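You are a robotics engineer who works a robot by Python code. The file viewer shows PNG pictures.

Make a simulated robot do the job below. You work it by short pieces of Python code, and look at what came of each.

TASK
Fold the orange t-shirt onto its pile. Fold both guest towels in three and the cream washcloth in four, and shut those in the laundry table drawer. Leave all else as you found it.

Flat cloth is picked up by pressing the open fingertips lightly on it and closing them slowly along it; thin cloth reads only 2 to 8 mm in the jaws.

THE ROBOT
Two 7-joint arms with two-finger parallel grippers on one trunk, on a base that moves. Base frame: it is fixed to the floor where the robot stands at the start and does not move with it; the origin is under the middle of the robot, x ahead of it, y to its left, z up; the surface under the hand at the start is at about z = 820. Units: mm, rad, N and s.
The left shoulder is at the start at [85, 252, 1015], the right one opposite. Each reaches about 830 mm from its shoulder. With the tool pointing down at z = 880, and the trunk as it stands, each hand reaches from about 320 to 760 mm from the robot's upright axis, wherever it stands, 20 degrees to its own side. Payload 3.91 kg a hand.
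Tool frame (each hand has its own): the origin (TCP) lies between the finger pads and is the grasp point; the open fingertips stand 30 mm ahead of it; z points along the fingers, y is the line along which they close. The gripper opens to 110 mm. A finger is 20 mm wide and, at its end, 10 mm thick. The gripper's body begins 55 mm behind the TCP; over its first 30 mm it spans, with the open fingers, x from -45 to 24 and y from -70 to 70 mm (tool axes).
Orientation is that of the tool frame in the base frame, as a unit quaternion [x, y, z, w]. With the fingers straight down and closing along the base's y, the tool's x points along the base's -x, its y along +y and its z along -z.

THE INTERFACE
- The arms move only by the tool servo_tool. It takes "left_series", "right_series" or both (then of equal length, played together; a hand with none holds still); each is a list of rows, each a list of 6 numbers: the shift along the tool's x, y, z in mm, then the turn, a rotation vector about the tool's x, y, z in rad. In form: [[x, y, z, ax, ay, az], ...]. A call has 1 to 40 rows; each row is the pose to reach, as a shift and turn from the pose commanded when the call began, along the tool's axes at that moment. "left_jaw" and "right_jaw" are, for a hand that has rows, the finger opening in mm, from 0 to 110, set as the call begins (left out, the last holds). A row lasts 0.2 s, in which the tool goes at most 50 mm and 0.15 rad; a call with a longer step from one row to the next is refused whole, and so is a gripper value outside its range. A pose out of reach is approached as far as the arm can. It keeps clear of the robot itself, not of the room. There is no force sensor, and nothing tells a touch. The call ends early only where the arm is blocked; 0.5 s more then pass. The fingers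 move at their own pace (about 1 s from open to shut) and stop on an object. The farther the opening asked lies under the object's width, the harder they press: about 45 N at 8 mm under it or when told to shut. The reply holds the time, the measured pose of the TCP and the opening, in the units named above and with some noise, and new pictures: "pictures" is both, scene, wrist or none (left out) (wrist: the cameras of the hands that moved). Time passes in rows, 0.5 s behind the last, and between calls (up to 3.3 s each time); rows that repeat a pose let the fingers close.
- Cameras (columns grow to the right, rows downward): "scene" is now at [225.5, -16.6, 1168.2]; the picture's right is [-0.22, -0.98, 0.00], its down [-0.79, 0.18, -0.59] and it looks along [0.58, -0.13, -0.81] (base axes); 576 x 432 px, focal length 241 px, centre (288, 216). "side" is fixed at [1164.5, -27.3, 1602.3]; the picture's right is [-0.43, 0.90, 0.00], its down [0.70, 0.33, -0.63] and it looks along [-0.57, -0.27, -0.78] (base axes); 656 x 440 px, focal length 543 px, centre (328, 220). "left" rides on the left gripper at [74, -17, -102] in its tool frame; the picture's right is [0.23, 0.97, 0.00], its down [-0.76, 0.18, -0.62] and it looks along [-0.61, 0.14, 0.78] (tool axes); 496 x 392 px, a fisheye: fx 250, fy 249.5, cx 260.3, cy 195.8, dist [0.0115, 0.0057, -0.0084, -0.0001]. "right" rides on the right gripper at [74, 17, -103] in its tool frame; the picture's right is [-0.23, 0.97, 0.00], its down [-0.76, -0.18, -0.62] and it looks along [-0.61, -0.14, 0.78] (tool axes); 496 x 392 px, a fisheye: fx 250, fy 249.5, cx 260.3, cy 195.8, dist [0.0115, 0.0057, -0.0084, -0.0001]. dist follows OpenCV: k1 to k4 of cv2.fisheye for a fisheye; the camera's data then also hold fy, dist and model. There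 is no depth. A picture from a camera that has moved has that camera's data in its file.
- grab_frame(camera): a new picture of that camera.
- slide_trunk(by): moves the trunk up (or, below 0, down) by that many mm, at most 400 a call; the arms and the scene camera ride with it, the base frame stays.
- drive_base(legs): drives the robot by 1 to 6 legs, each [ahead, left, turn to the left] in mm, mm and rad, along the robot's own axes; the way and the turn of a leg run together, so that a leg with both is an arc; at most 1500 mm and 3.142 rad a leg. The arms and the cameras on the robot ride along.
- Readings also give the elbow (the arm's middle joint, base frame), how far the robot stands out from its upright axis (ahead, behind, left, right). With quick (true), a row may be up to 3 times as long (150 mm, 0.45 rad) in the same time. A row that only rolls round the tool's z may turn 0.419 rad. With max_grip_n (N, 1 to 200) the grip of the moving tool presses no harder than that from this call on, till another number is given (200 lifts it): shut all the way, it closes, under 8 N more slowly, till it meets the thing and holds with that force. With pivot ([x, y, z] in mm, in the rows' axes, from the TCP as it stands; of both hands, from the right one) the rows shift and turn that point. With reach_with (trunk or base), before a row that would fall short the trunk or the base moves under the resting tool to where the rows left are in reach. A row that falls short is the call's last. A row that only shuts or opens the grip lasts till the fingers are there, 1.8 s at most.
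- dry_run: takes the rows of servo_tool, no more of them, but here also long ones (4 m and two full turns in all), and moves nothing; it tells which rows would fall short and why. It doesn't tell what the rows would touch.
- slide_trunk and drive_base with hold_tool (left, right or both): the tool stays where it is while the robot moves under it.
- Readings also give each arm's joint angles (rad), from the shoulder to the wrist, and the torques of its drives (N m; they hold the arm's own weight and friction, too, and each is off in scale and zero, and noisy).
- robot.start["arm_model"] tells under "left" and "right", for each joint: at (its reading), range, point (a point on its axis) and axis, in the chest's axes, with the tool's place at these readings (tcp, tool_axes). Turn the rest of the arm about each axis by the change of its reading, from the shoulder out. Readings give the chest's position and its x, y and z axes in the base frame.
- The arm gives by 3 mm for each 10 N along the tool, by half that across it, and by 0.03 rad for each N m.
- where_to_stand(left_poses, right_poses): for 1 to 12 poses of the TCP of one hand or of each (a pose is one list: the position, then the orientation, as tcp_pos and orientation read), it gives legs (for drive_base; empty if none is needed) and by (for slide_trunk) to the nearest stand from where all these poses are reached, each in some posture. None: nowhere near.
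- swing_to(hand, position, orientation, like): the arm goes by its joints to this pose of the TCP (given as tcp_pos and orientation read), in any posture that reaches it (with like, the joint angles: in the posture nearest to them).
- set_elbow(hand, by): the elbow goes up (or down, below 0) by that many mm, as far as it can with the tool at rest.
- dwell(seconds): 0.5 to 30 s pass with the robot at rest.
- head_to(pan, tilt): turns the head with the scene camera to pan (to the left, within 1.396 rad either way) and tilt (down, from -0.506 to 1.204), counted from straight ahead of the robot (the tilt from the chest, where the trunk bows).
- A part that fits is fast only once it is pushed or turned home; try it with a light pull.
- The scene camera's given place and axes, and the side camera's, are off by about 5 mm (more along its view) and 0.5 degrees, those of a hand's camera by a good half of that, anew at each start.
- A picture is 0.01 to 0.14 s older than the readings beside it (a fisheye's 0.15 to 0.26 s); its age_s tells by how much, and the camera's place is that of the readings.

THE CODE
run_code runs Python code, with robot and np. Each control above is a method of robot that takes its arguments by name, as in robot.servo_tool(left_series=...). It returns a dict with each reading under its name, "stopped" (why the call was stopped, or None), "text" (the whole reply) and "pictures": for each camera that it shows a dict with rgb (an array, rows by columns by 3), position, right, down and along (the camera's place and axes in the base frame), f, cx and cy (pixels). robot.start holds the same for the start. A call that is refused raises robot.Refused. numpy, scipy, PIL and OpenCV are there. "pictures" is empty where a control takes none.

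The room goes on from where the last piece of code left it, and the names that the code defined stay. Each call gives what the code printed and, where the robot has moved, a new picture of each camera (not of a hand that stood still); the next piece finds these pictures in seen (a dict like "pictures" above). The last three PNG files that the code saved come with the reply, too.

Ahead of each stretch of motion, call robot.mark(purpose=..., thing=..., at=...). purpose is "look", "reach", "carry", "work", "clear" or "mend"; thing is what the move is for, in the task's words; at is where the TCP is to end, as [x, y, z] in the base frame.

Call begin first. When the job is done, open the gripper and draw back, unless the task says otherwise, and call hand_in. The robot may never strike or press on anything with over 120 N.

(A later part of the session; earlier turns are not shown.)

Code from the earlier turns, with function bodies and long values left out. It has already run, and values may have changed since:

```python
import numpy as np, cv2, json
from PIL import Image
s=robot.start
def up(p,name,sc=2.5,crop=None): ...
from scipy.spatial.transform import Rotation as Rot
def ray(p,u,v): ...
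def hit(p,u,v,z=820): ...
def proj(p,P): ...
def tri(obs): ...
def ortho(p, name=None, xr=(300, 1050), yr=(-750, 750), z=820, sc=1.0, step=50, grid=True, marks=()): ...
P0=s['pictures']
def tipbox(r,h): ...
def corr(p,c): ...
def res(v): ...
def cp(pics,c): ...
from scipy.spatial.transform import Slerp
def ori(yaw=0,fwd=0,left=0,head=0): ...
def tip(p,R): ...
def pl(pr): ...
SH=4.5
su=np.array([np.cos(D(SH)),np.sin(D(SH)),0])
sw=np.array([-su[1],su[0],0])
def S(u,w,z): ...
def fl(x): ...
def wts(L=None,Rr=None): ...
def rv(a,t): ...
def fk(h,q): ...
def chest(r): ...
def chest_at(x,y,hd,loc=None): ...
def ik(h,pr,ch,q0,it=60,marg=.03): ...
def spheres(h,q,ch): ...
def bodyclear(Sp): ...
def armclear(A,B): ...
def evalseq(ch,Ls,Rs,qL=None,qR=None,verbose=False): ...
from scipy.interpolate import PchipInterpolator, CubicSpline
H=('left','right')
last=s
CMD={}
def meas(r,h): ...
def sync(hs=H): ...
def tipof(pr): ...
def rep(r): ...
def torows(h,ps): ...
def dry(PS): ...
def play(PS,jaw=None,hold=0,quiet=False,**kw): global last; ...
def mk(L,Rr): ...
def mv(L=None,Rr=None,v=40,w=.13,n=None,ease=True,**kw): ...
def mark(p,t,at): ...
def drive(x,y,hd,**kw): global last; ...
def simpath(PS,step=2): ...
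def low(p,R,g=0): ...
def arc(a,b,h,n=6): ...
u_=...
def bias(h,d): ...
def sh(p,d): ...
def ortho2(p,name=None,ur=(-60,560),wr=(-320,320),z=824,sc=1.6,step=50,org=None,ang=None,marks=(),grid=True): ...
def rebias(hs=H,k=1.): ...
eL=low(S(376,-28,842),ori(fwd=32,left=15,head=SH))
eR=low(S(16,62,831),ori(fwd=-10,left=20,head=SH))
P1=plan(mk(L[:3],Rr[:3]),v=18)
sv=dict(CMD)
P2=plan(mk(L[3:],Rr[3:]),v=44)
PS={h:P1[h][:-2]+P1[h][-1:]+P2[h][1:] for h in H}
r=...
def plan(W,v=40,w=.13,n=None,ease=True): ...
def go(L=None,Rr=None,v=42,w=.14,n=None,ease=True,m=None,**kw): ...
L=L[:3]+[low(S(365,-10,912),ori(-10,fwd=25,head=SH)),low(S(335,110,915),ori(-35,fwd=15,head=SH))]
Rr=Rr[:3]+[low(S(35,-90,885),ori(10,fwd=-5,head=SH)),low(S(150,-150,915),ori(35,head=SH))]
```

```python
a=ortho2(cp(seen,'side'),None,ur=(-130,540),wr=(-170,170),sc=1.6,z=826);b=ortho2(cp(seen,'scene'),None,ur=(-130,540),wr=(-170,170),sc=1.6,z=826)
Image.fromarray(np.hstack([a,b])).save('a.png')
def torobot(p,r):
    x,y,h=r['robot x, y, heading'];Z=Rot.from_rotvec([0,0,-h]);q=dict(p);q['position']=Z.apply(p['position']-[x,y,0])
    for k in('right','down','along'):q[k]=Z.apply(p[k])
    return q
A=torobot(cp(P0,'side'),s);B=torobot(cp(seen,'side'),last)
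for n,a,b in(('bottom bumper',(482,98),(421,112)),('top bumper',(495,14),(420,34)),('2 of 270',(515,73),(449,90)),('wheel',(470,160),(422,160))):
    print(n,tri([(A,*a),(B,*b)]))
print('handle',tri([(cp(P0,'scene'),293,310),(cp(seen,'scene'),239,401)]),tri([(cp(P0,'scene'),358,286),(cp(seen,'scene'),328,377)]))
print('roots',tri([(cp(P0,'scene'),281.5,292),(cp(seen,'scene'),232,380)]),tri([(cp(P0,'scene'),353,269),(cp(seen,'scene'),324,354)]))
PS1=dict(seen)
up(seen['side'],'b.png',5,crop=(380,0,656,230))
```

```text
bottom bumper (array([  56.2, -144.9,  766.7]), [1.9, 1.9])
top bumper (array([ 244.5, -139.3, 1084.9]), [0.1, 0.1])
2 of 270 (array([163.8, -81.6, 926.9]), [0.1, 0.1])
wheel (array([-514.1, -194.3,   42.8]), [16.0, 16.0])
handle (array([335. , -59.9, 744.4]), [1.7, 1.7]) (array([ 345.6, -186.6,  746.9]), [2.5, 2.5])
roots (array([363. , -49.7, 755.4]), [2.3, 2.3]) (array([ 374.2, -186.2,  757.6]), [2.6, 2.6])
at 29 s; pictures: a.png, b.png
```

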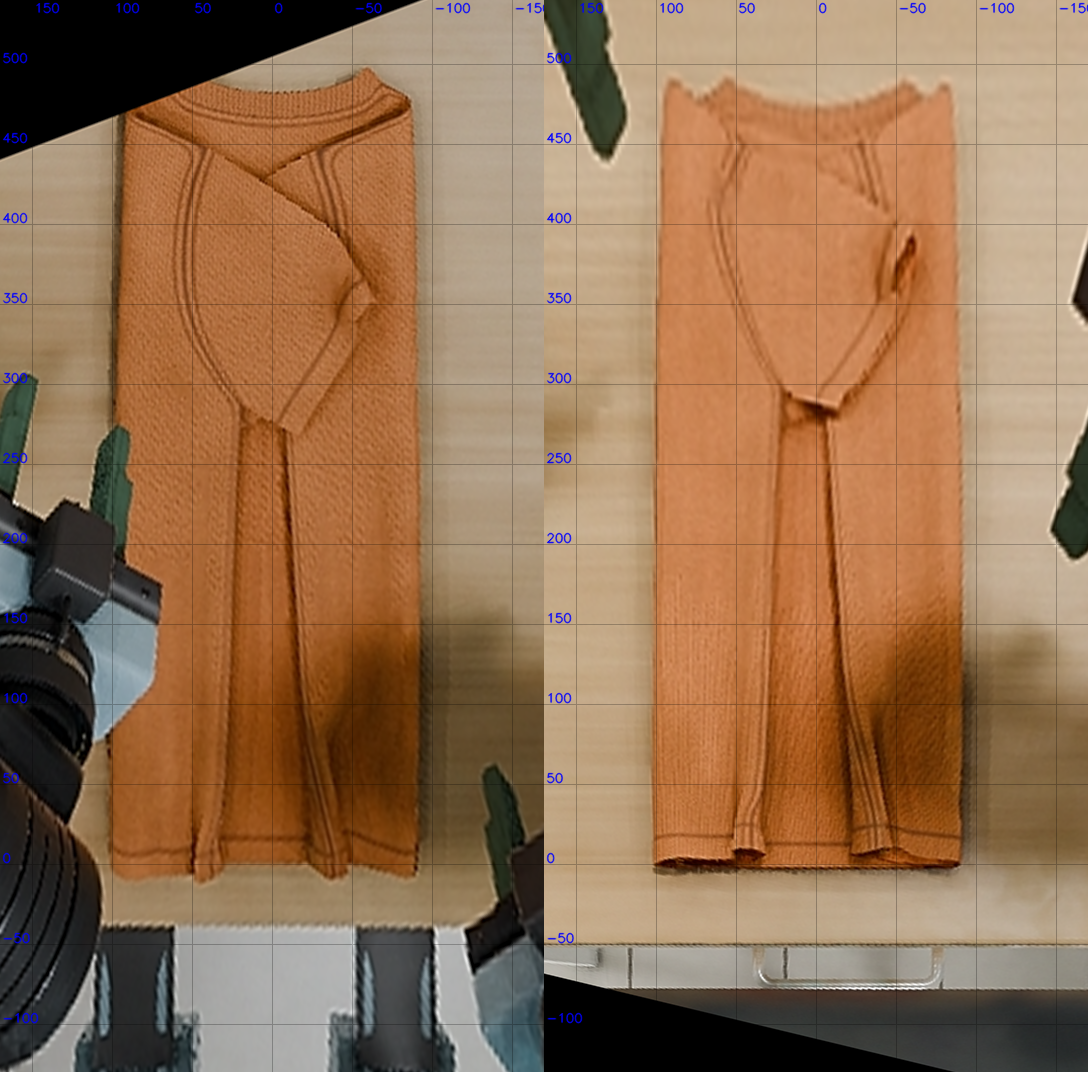

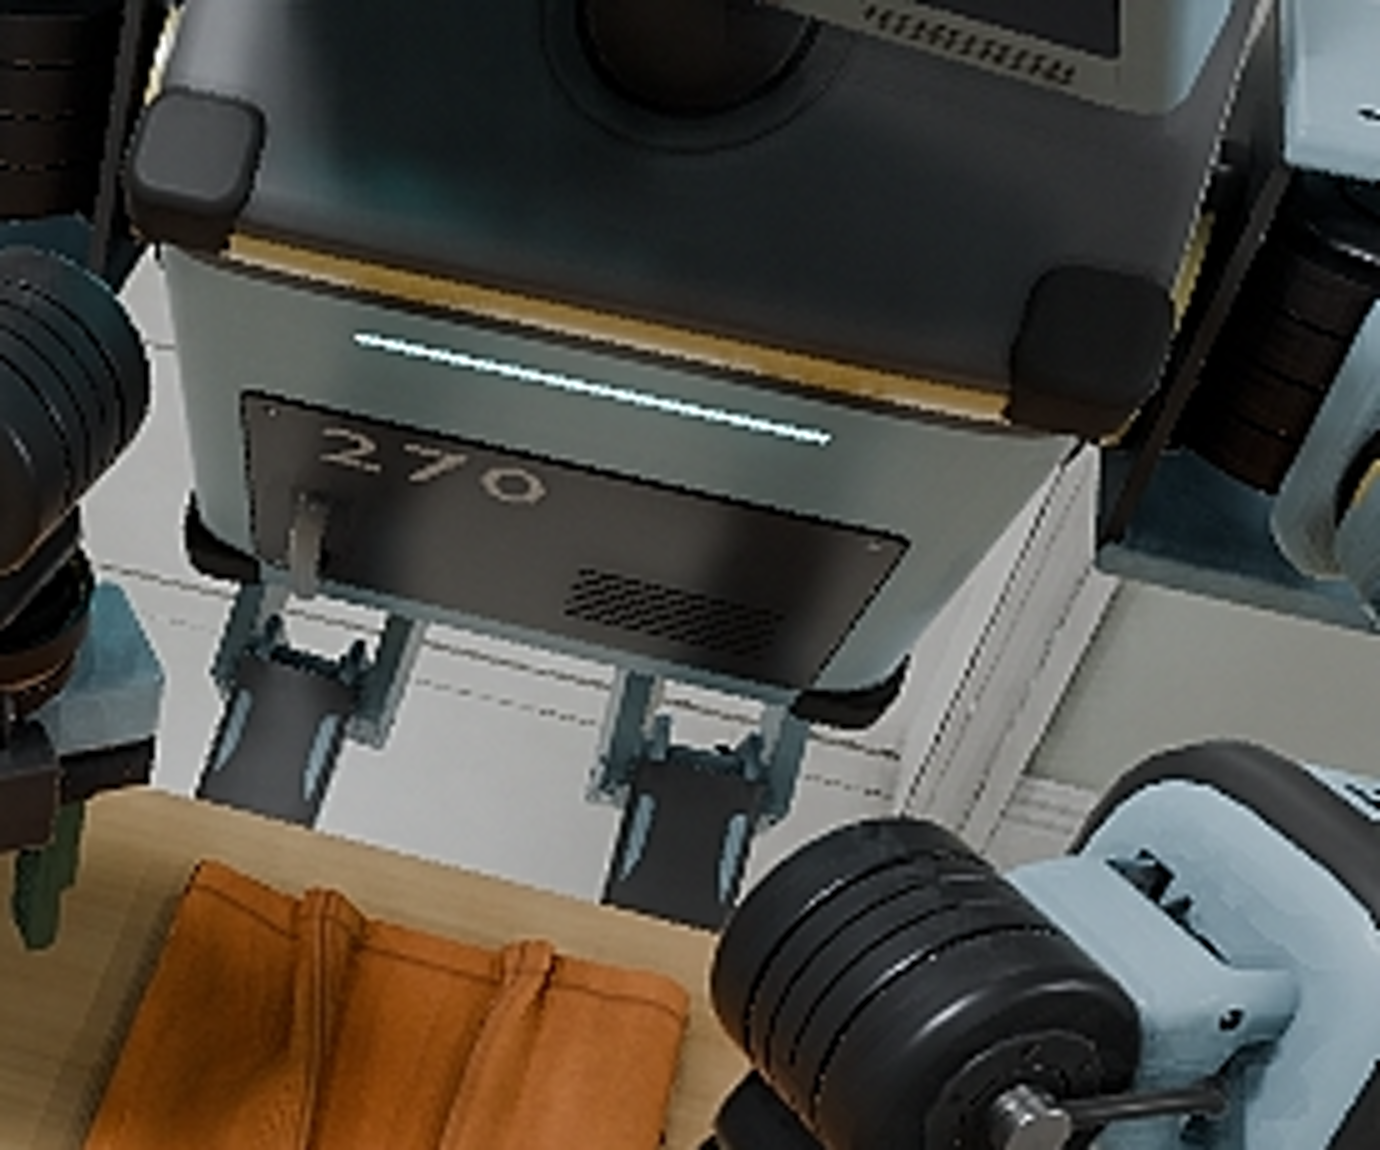

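```python
print(last['left_joint angles'],last['right_joint angles'])
def chS(ub,wb,hd=SH):
    b=S(ub,wb,0);return chest_at(b[0],b[1],hd,(np.array([69.7,0,1026.6]),chest(s)[1]))
for ub in(-215,-205,-195):
  for lt in(0,10):
    print(ub,lt,evalseq(chS(ub,0),[low(S(468,80,818),ori(-90,fwd=-3,left=-lt,head=SH))],[low(S(468,-74,818),ori(90,fwd=-3,left=lt,head=SH))],last['left_joint angles'],last['right_joint angles'],True))
for ub in(-380,-420):
  for ft in(20,35):
    print(ub,ft,evalseq(chS(ub,0),[low(S(40,80,835),ori(-90,fwd=ft,head=SH))],[low(S(40,-74,835),ori(90,fwd=ft,head=SH))],last['left_joint angles'],last['right_joint angles'],True))
up(seen['side'],'a.png',7,crop=(320,330,500,440))
```

```text
[2.286, 0.386, -1.382, 1.375, 1.405, -1.667, 0.354] [2.332, 0.667, -1.384, 1.976, 1.801, -1.78, 0.731]
0 0 183 -6 [ 2.19 -0.01 -1.46  0.55  1.51 -1.68 -1.01] [ 2.2  -0.04 -1.5   0.52  1.55 -1.67 -1.02] [ 599.  137. 1021.] [ 631. -289. 1024.]
-215 0 (0, 183, -6)
0 0 197 34 [ 2.15  0.11 -1.38  0.68  1.58 -1.62 -0.99] [ 2.17  0.09 -1.41  0.67  1.61 -1.6  -0.99] [ 598.  177. 1012.] [ 638. -332. 1015.]
-215 10 (0, 197, 34)
0 0 188 -6 [ 2.18  0.05 -1.46  0.69  1.52 -1.68 -0.93] [ 2.19  0.03 -1.5   0.67  1.55 -1.67 -0.93] [ 609.  158. 1019.] [ 645. -311. 1022.]
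-205 0 (0, 188, -6)
0 0 200 34 [ 2.14  0.15 -1.38  0.79  1.59 -1.62 -0.93] [ 2.16  0.14 -1.41  0.78  1.62 -1.6  -0.93] [ 606.  194. 1009.] [ 648. -348. 1012.]
-205 10 (0, 200, 34)
0 0 190 -6 [ 2.18  0.1  -1.46  0.8   1.53 -1.69 -0.87] [ 2.19  0.08 -1.49  0.78  1.55 -1.67 -0.87] [ 618.  175. 1017.] [ 657. -326. 1021.]
-195 0 (0, 190, -6)
0 0 203 34 [ 2.14  0.2  -1.38  0.89  1.59 -1.61 -0.88] [ 2.15  0.18 -1.41  0.88  1.62 -1.6  -0.87] [ 613.  208. 1006.] [ 658. -361. 1010.]
-195 10 (0, 203, 34)
0 0 66 -6 [ 2.22  0.5  -1.5   2.32  1.32 -1.7   0.22] [ 2.25  0.48 -1.53  2.31  1.33 -1.67  0.24] [ 396.  288. 1029.] [ 457. -473. 1037.]
-380 20 (0, 66, -6)
0 0 16 -6 [ 2.26  0.45 -1.62  2.47  1.05 -1.76  0.41] [ 2.3   0.43 -1.65  2.45  1.07 -1.73  0.43] [ 402.  274. 1040.] [ 461. -456. 1051.]
-380 35 (0, 16, -6)
0 0 105 -6 [ 2.21  0.51 -1.51  2.2   1.29 -1.66  0.09] [ 2.24  0.49 -1.53  2.18  1.3  -1.64  0.11] [ 354.  288. 1027.] [ 416. -480. 1034.]
-420 20 (0, 105, -6)
0 0 56 -6 [ 2.26  0.49 -1.62  2.36  1.02 -1.69  0.27] [ 2.28  0.47 -1.65  2.34  1.03 -1.67  0.3 ] [ 356.  283. 1037.] [ 418. -473. 1045.]
-420 35 (0, 56, -6)
at 29 s; pictures: a.png
```

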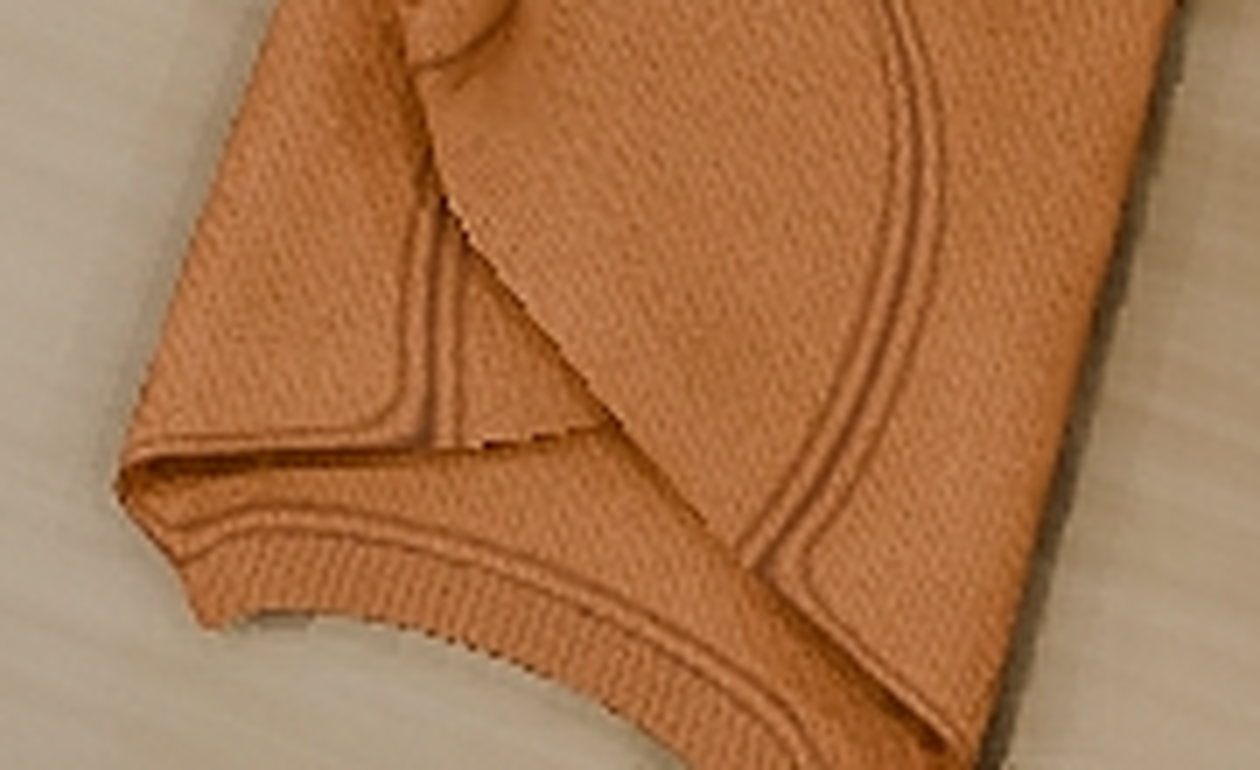

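```python
b=S(-220,3,0)
mark('reach','orange t-shirt',S(466,78,850))
drive(b[0],b[1],SH)
RL=ori(-90,fwd=-2,left=-10,head=SH);RR=ori(90,fwd=-2,left=10,head=SH)
gL=low(S(466,78,817.5),RL,42);gR=low(S(466,-70,817.5),RR,42)
go([low(S(455,95,885),ori(-70,fwd=4,left=-8,head=SH)),u_(gL,24)],[low(S(410,-95,890),ori(72,left=8,head=SH)),u_(gR,24)],m=('reach','orange t-shirt'),jaw=42,pictures='wrist')
PA=last['pictures']
a=ortho2(cp(PA,'left'),None,ur=(390,530),wr=(-20,130),sc=4.5,step=20,z=826);b=ortho2(cp(PA,'right'),None,ur=(390,530),wr=(-130,20),sc=4.5,step=20,z=826)
Image.fromarray(np.hstack([a,b])).save('a.png')
```

```text
None [191.6, -112.7, 0.085] [261.2, -104.6, 1026.4]
t=30.2 stop=None | left tip [824.4  55.6 918.1] d [0. 0. 0.] a 0.0 w 49.9 | right tip [ 657.1 -223.3  914.4] d [0. 0. 0.] a 0.0 w 50.2 
t=32.7 stop=None | left tip [871.9  17.7 844.8] d [ 0.3 -0.4  0.5] a 0.1 w 41.6 | right tip [ 884.  -130.   842.9] d [ 0.8 -0.6 -1.4] a 0.2 w 41.9
at 33 s; pictures: scene, right, left, side, a.png
```

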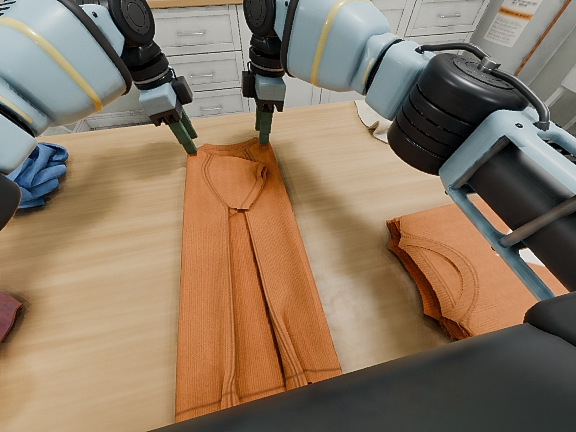

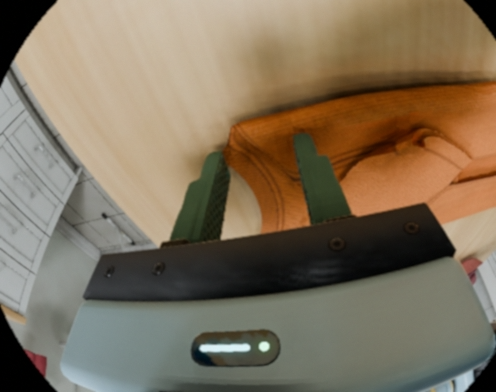

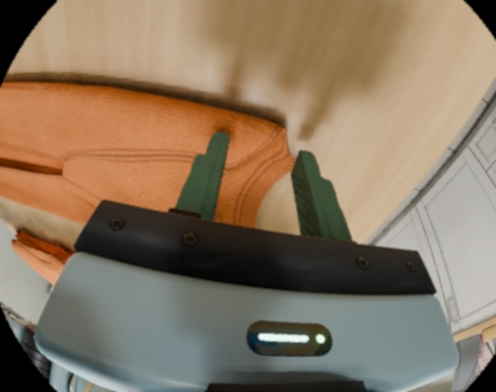

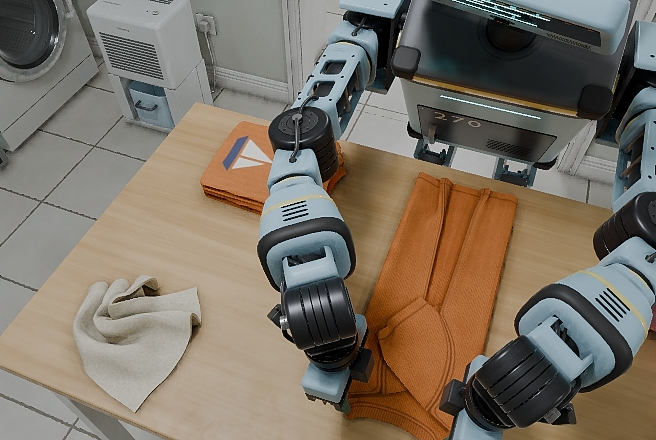

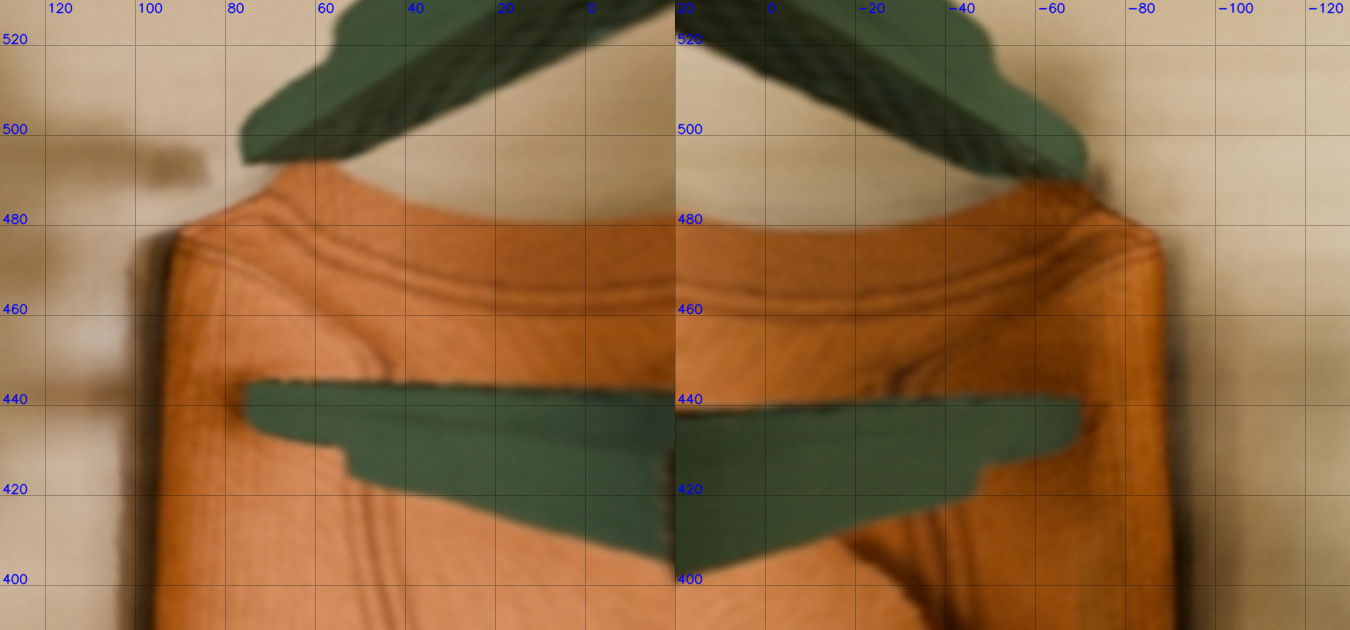

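```python
def pinch(dirs,g,shift=None,force=30,rise=1.0,extra=0):
    """close slowly from g while the tool slides along dirs[h] so that the inner finger stays put"""
    sft=(g/2-6) if shift is None else shift
    n=int(np.ceil((g-7)/3.1))+extra
    play(plan({h:[sh(CMD[h],np.array(d)*sft)] for h,d in dirs.items()},n=n,ease=False),jaw=0,max_grip_n=7.5)
    play(plan({h:[sh(CMD[h],np.array(d)*1+[0,0,rise])] for h,d in dirs.items()},n=2,ease=False),jaw=0,max_grip_n=force)
def zoomw(name='a.png',pics=None,box=(170,80,370,260),sc=3.5):
    pics=pics or seen
    ims=[cv2.resize(pics[h]['rgb'][box[1]:box[3],box[0]:box[2]],None,fx=sc,fy=sc,interpolation=cv2.INTER_CUBIC) for h in H if h in pics]
    Image.fromarray(np.hstack(ims)).save(name)
def gw(hs=H): return {h:robot.grab_frame(camera=h)['pictures'][h] for h in hs}
rebias(k=.8)
mv([sh(gL,[0,0,1]-sw*2)],[sh(gR,[0,0,1])],n=3,hold=1)
pinch({'left':-su,'right':-su},42)
zoomw(pics=gw())
```

```text
t=33.6 stop=None | left tip [873.3  15.9 824.5] d [ 1.5 -0.1  3.2] a 0.2 w 41.5 | right tip [ 883.6 -129.1  824.1] d [0.4 0.4 2.8] a 0.2 w 41.9 
t=36.2 stop=None | left tip [858.   13.3 825.3] d [ 1.  -1.6  4. ] a 0.3 w 3.0 | right tip [ 868.  -129.   825.1] d [-0.4  1.5  3.8] a 0.3 w 7.5 
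t=37.4 stop=None | left tip [857.2  13.1 824.5] d [ 1.2 -1.6  2.2] a 0.3 w 2.5 | right tip [ 867.2 -129.5  825. ] d [-0.2  1.2  2.7] a 0.2 w 4.0
at 37 s; pictures: scene, right, left, side, a.png
```

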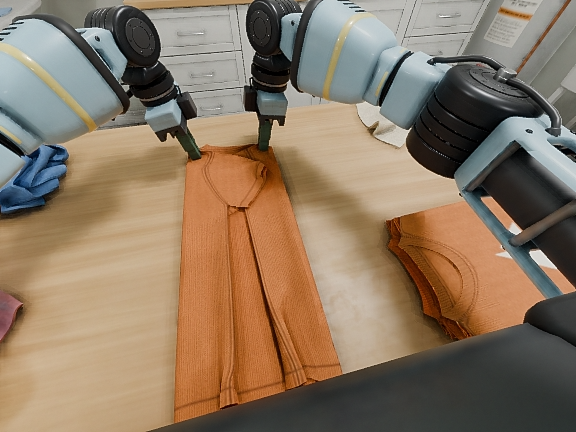

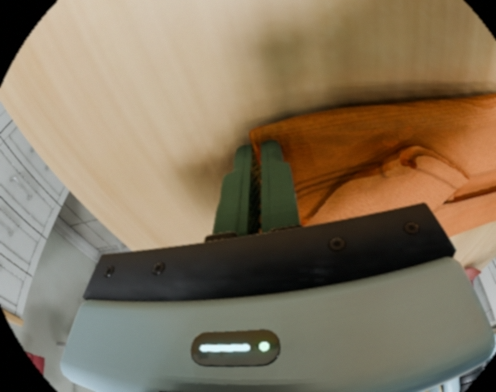

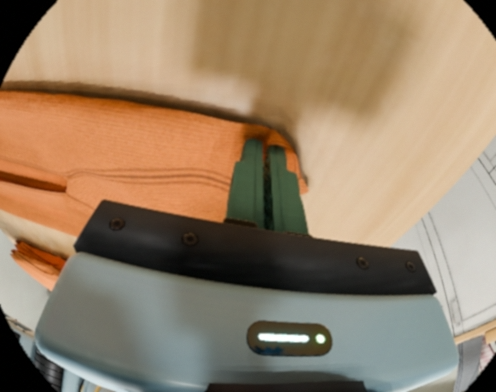

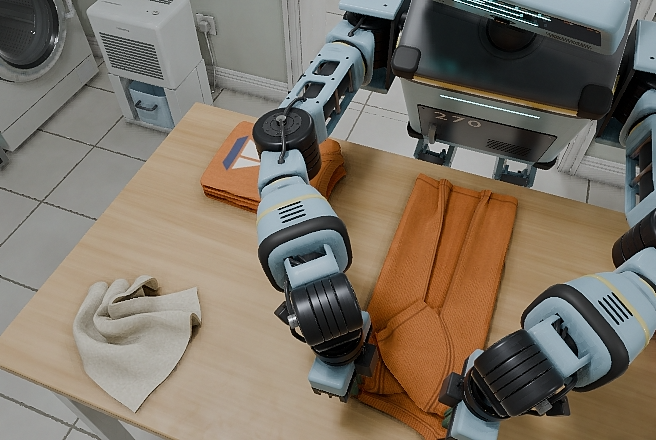

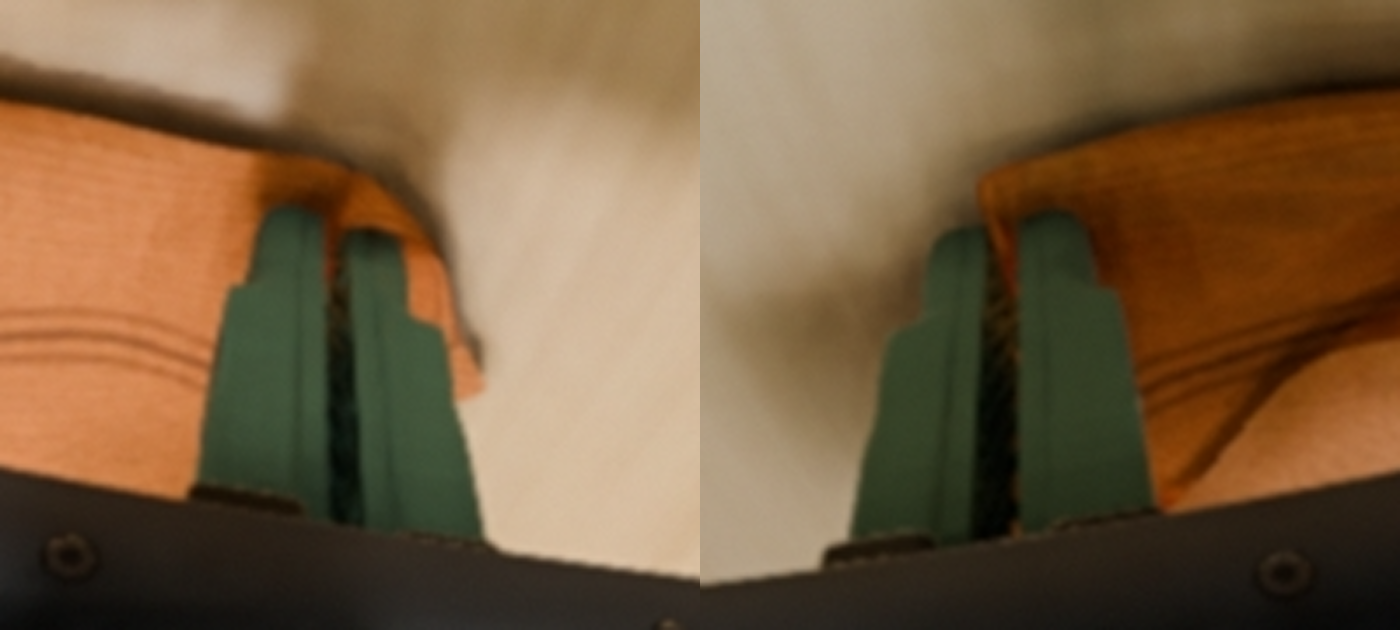

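```python
def SL(u,z,f): return tip(S(u,75,z),ori(-90,fwd=f,left=-10,head=SH))
def SR(u,z,f): return tip(S(u,-69,z),ori(90,fwd=f,left=10,head=SH))
go([SL(438,860,0),SL(402,918,6),SL(352,962,14)],[SR(438,860,0),SR(402,918,6),SR(352,962,14)],v=30,m=('work','orange t-shirt'),pictures='both')
PA=last['pictures']
if min(last['left_width'],last['right_width'])>1.5:
    b=S(-410,3,0);drive(b[0],b[1],SH)
Image.fromarray(np.hstack([PA['left']['rgb'],PA['right']['rgb']])).save('a.png');Image.fromarray(PA['scene']['rgb']).save('b.png')
```

```text
t=39.5 stop=None | left tip [759.7   7.3 960.8] d [ 1.5  1.2 -1.3] a 0.4 w 2.6 | right tip [ 770.1 -137.7  963.5] d [ 0.8 -0.2  1.5] a 0.4 w 3.8 
None [6.6, -124.3, 0.069] [73.6, -118.2, 1026.5]
t=41.9 stop=None | left tip [572.5 -10.8 960. ] d [0. 0. 0.] a 0.0 w 2.6 | right tip [ 582.1 -154.2  963. ] d [0. 0. 0.] a 0.0 w 3.8
at 42 s; pictures: scene, right, left, side, a.png, b.png
```

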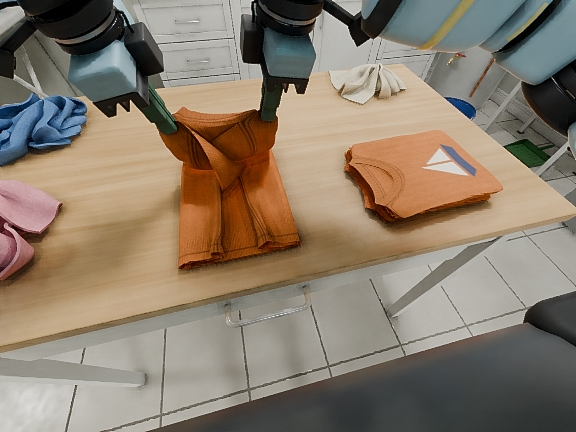

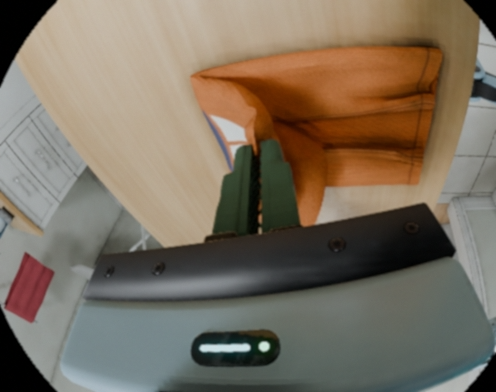

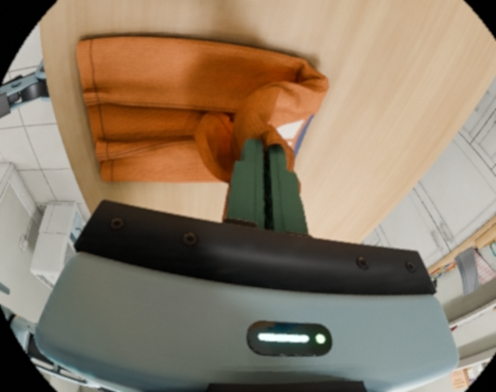

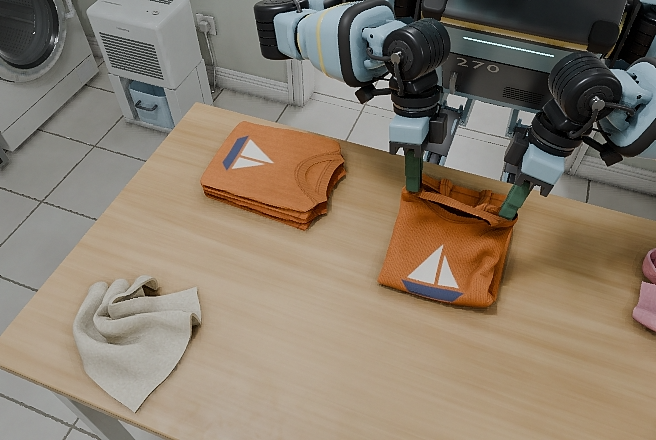

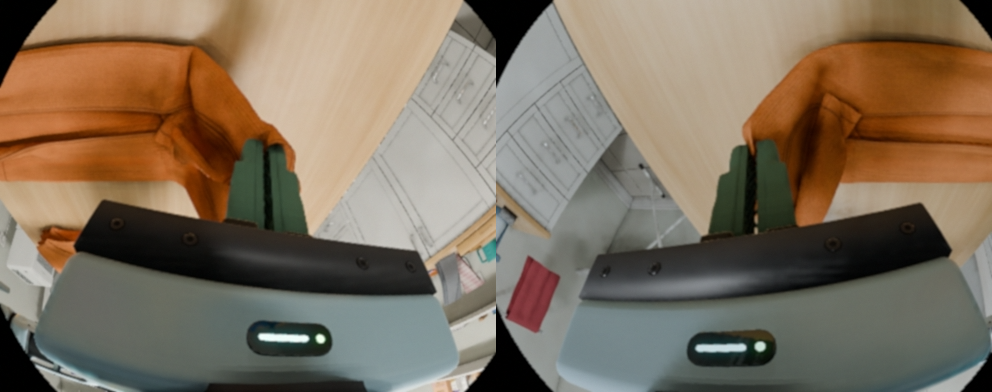

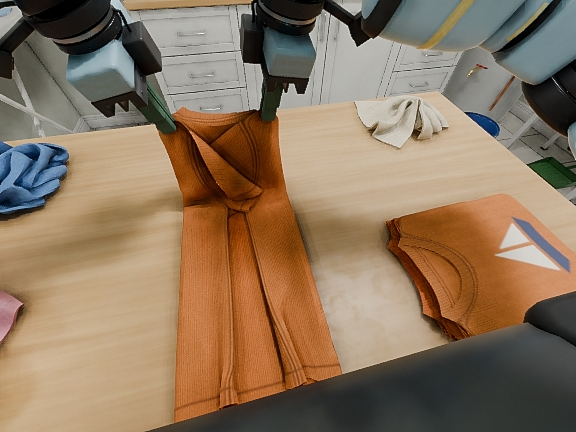

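```python
def SL(u,z,f,w=80): return tip(S(u,w,z),ori(-90,fwd=f,left=-10,head=SH))
def SR(u,z,f,w=-69): return tip(S(u,w,z),ori(90,fwd=f,left=10,head=SH))
go([SL(100,920,24),SL(56,876,32),SL(36,846,35)],[SR(100,920,24),SR(56,876,32),SR(36,846,35)],v=26,m=('work','orange t-shirt'),pictures='both')
a=ortho2(cp(robot.grab_frame(camera='side')['pictures'],'side'),None,ur=(-70,300),wr=(-150,150),sc=2.3,z=832);b=ortho2(cp(last['pictures'],'scene'),None,ur=(-70,300),wr=(-150,150),sc=2.3,z=832)
Image.fromarray(np.hstack([a,b])).save('a.png')
zoomw('b.png',gw())
```

```text
t=44.2 stop=None | left tip [443.1 -14.7 845.2] d [ 0.4 -1.1 -0.7] a 0.3 w 2.6 | right tip [ 455.6 -164.6  844.4] d [ 1.2 -2.5 -1.5] a 0.2 w 3.8
at 44 s; pictures: scene, right, left, side, a.png, b.png
```

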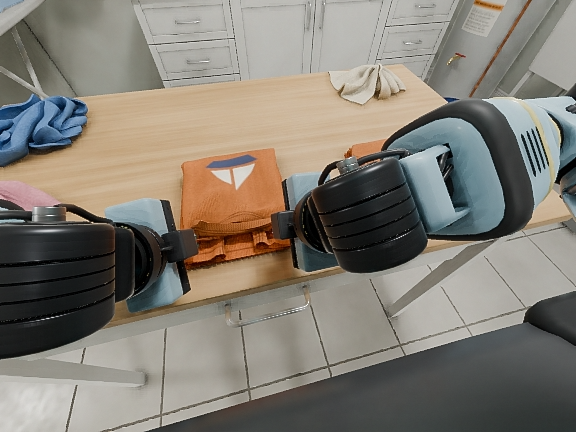

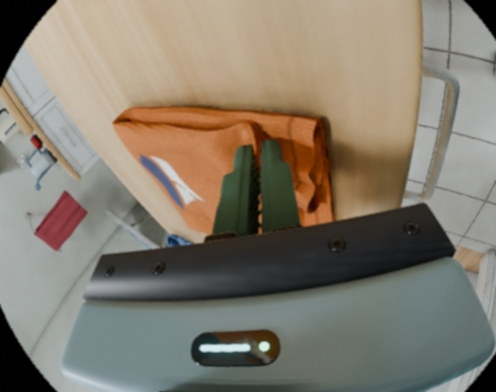

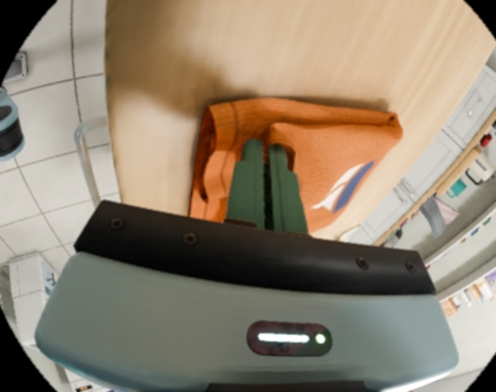

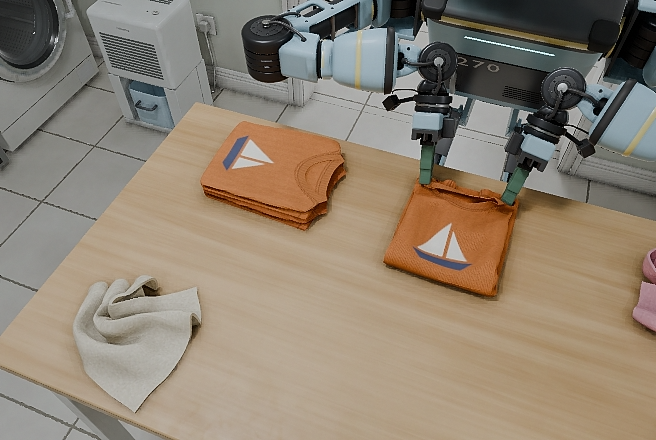

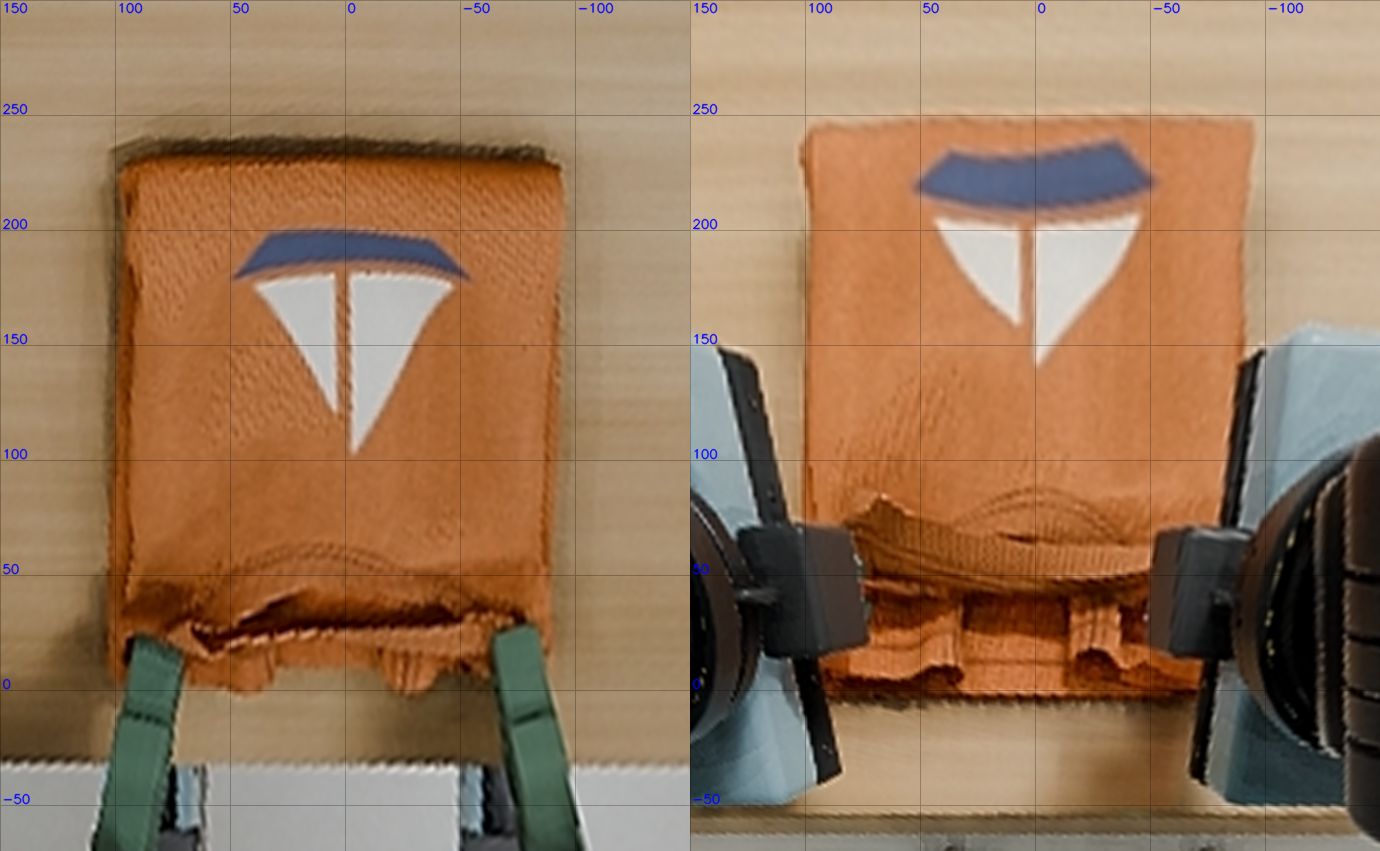

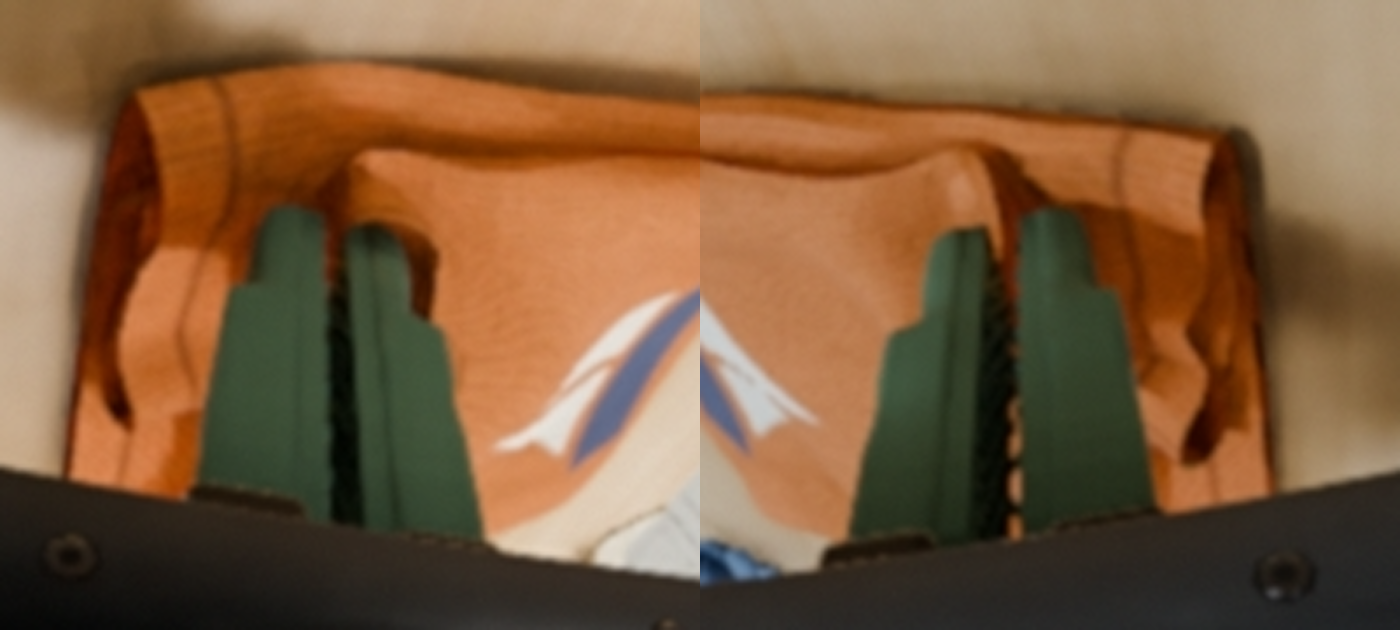

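```python
rebias(k=.8)
go([SL(24,851,27),SL(2,851,16),SL(-24,852,8),SL(-14,874,5)],[SR(24,851,27),SR(2,851,16),SR(-24,852,8),SR(-14,874,5)],v=16,m=('clear','orange t-shirt'),jaw=40)
def pair(name='a.png',ur=(-70,300),wr=(-150,150),sc=2.3,z=832,cs=('side','scene'),**k):
    ims=[ortho2(cp(robot.grab_frame(camera=c)['pictures'],c),None,ur=ur,wr=wr,sc=sc,z=z,**k) for c in cs]
    Image.fromarray(np.hstack(ims)).save(name)
pair(z=838);zoomw('b.png',gw(),box=(80,40,440,260),sc=2)
```

```text
t=46.2 stop=None | left tip [391.2 -16.9 874.9] d [-1.7  0.7  0.9] a 0.3 w 40.1 | right tip [ 403.6 -163.7  873.7] d [-1.2  2.3 -0.3] a 0.3 w 39.8
at 46 s; pictures: scene, right, left, side, a.png, b.png
```

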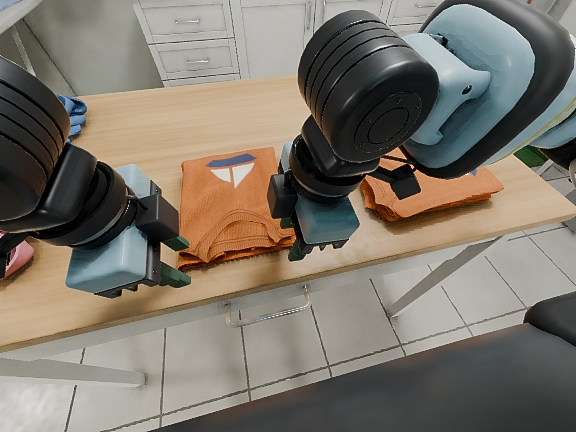

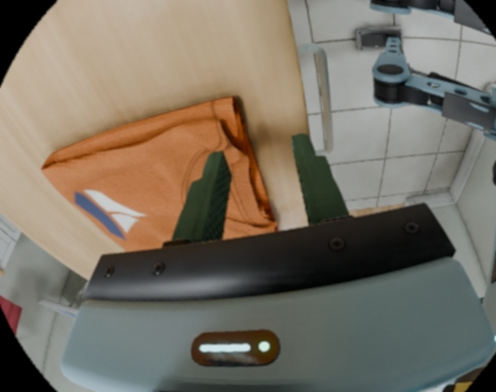

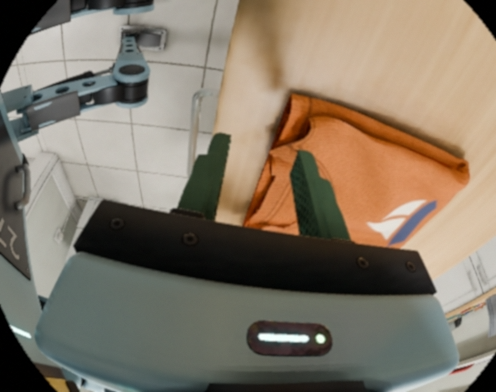

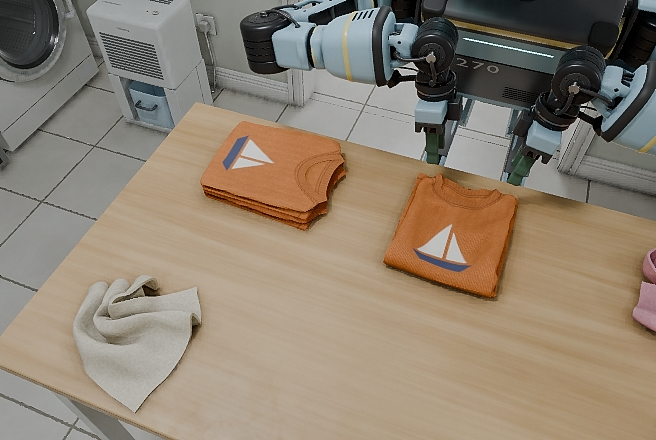

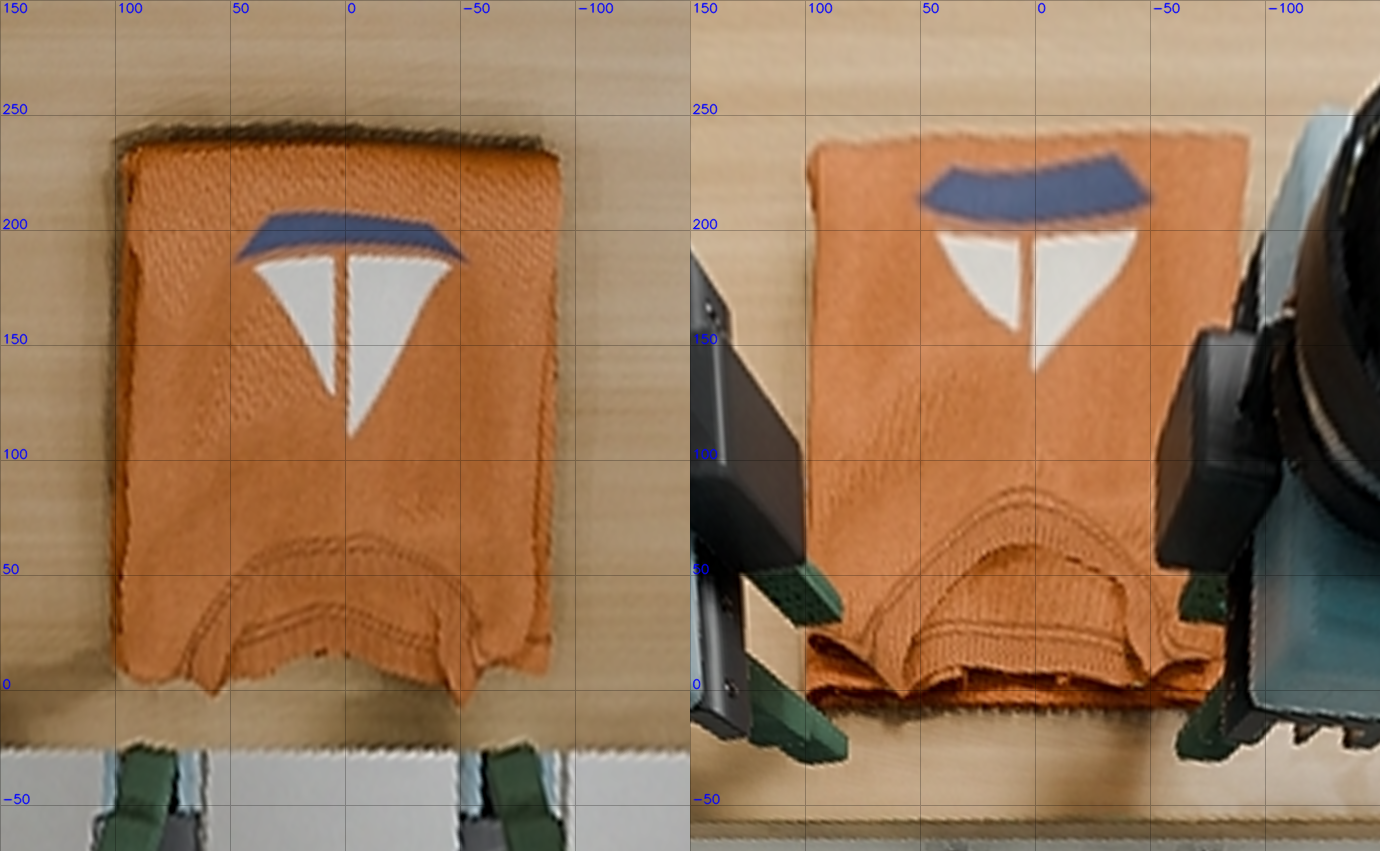

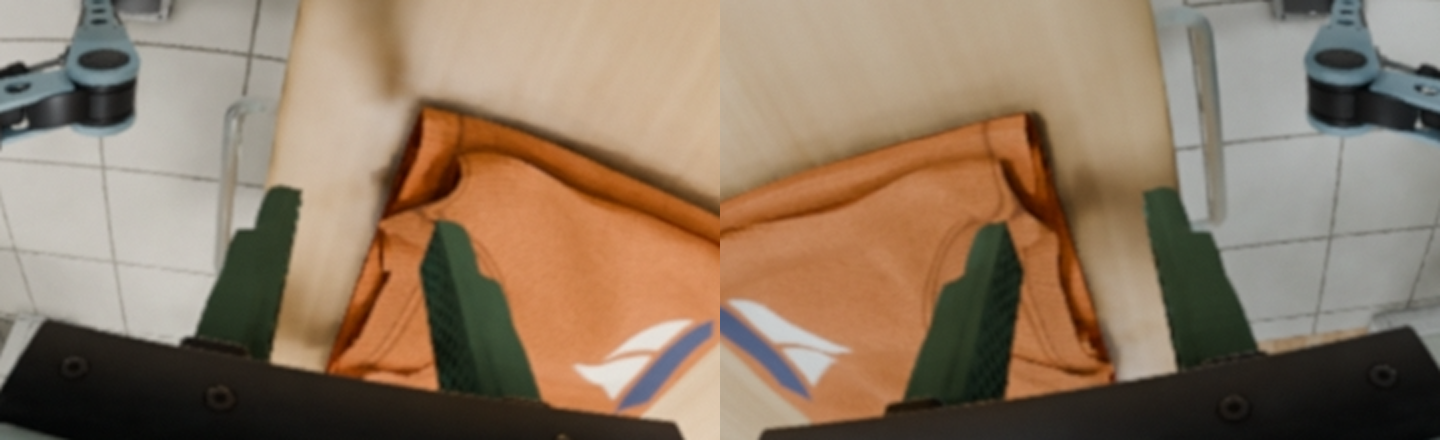

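```python
ims=[ortho2(p,None,ur=(-150,150),wr=(-130,130),sc=2.0,z=850,step=25,org=(535,-440),ang=95) for p in(cp(P0,'side'),cp(P0,'scene'),cp(P0,'right'))]
ims2=[ortho2(p,None,ur=(-150,150),wr=(-130,130),sc=2.0,z=826,step=25,org=(535,-440),ang=95) for p in(cp(P0,'side'),cp(P0,'scene'),cp(P0,'right'))]
Image.fromarray(np.vstack([np.hstack(ims),np.hstack(ims2)])).save('a.png')
print(last['left_joint angles'],last['right_joint angles'])
for lt,a,b in((0,72,-62),(5,75,-65),(8,75,-65)):
    gL=low(S(24,a,817),ori(-90,fwd=5,left=-lt,head=SH),64);gR=low(S(24,b,817),ori(90,fwd=5,left=lt,head=SH),64)
    PS=plan(mk([u_(gL,40),gL],[u_(gR,40),gR]));print(lt,simpath(PS));dry(PS)
```

```text
[2.15, 0.599, -1.272, 2.262, 1.628, -1.635, 0.106] [2.201, 0.585, -1.33, 2.246, 1.635, -1.585, 0.089]
0 (0, 107, -26)
dry: every row is in reach
5 (0, 109, 0)
dry: every row is in reach
8 (0, 109, 12)
dry: every row is in reach
at 46 s; pictures: scene, side, a.png
```

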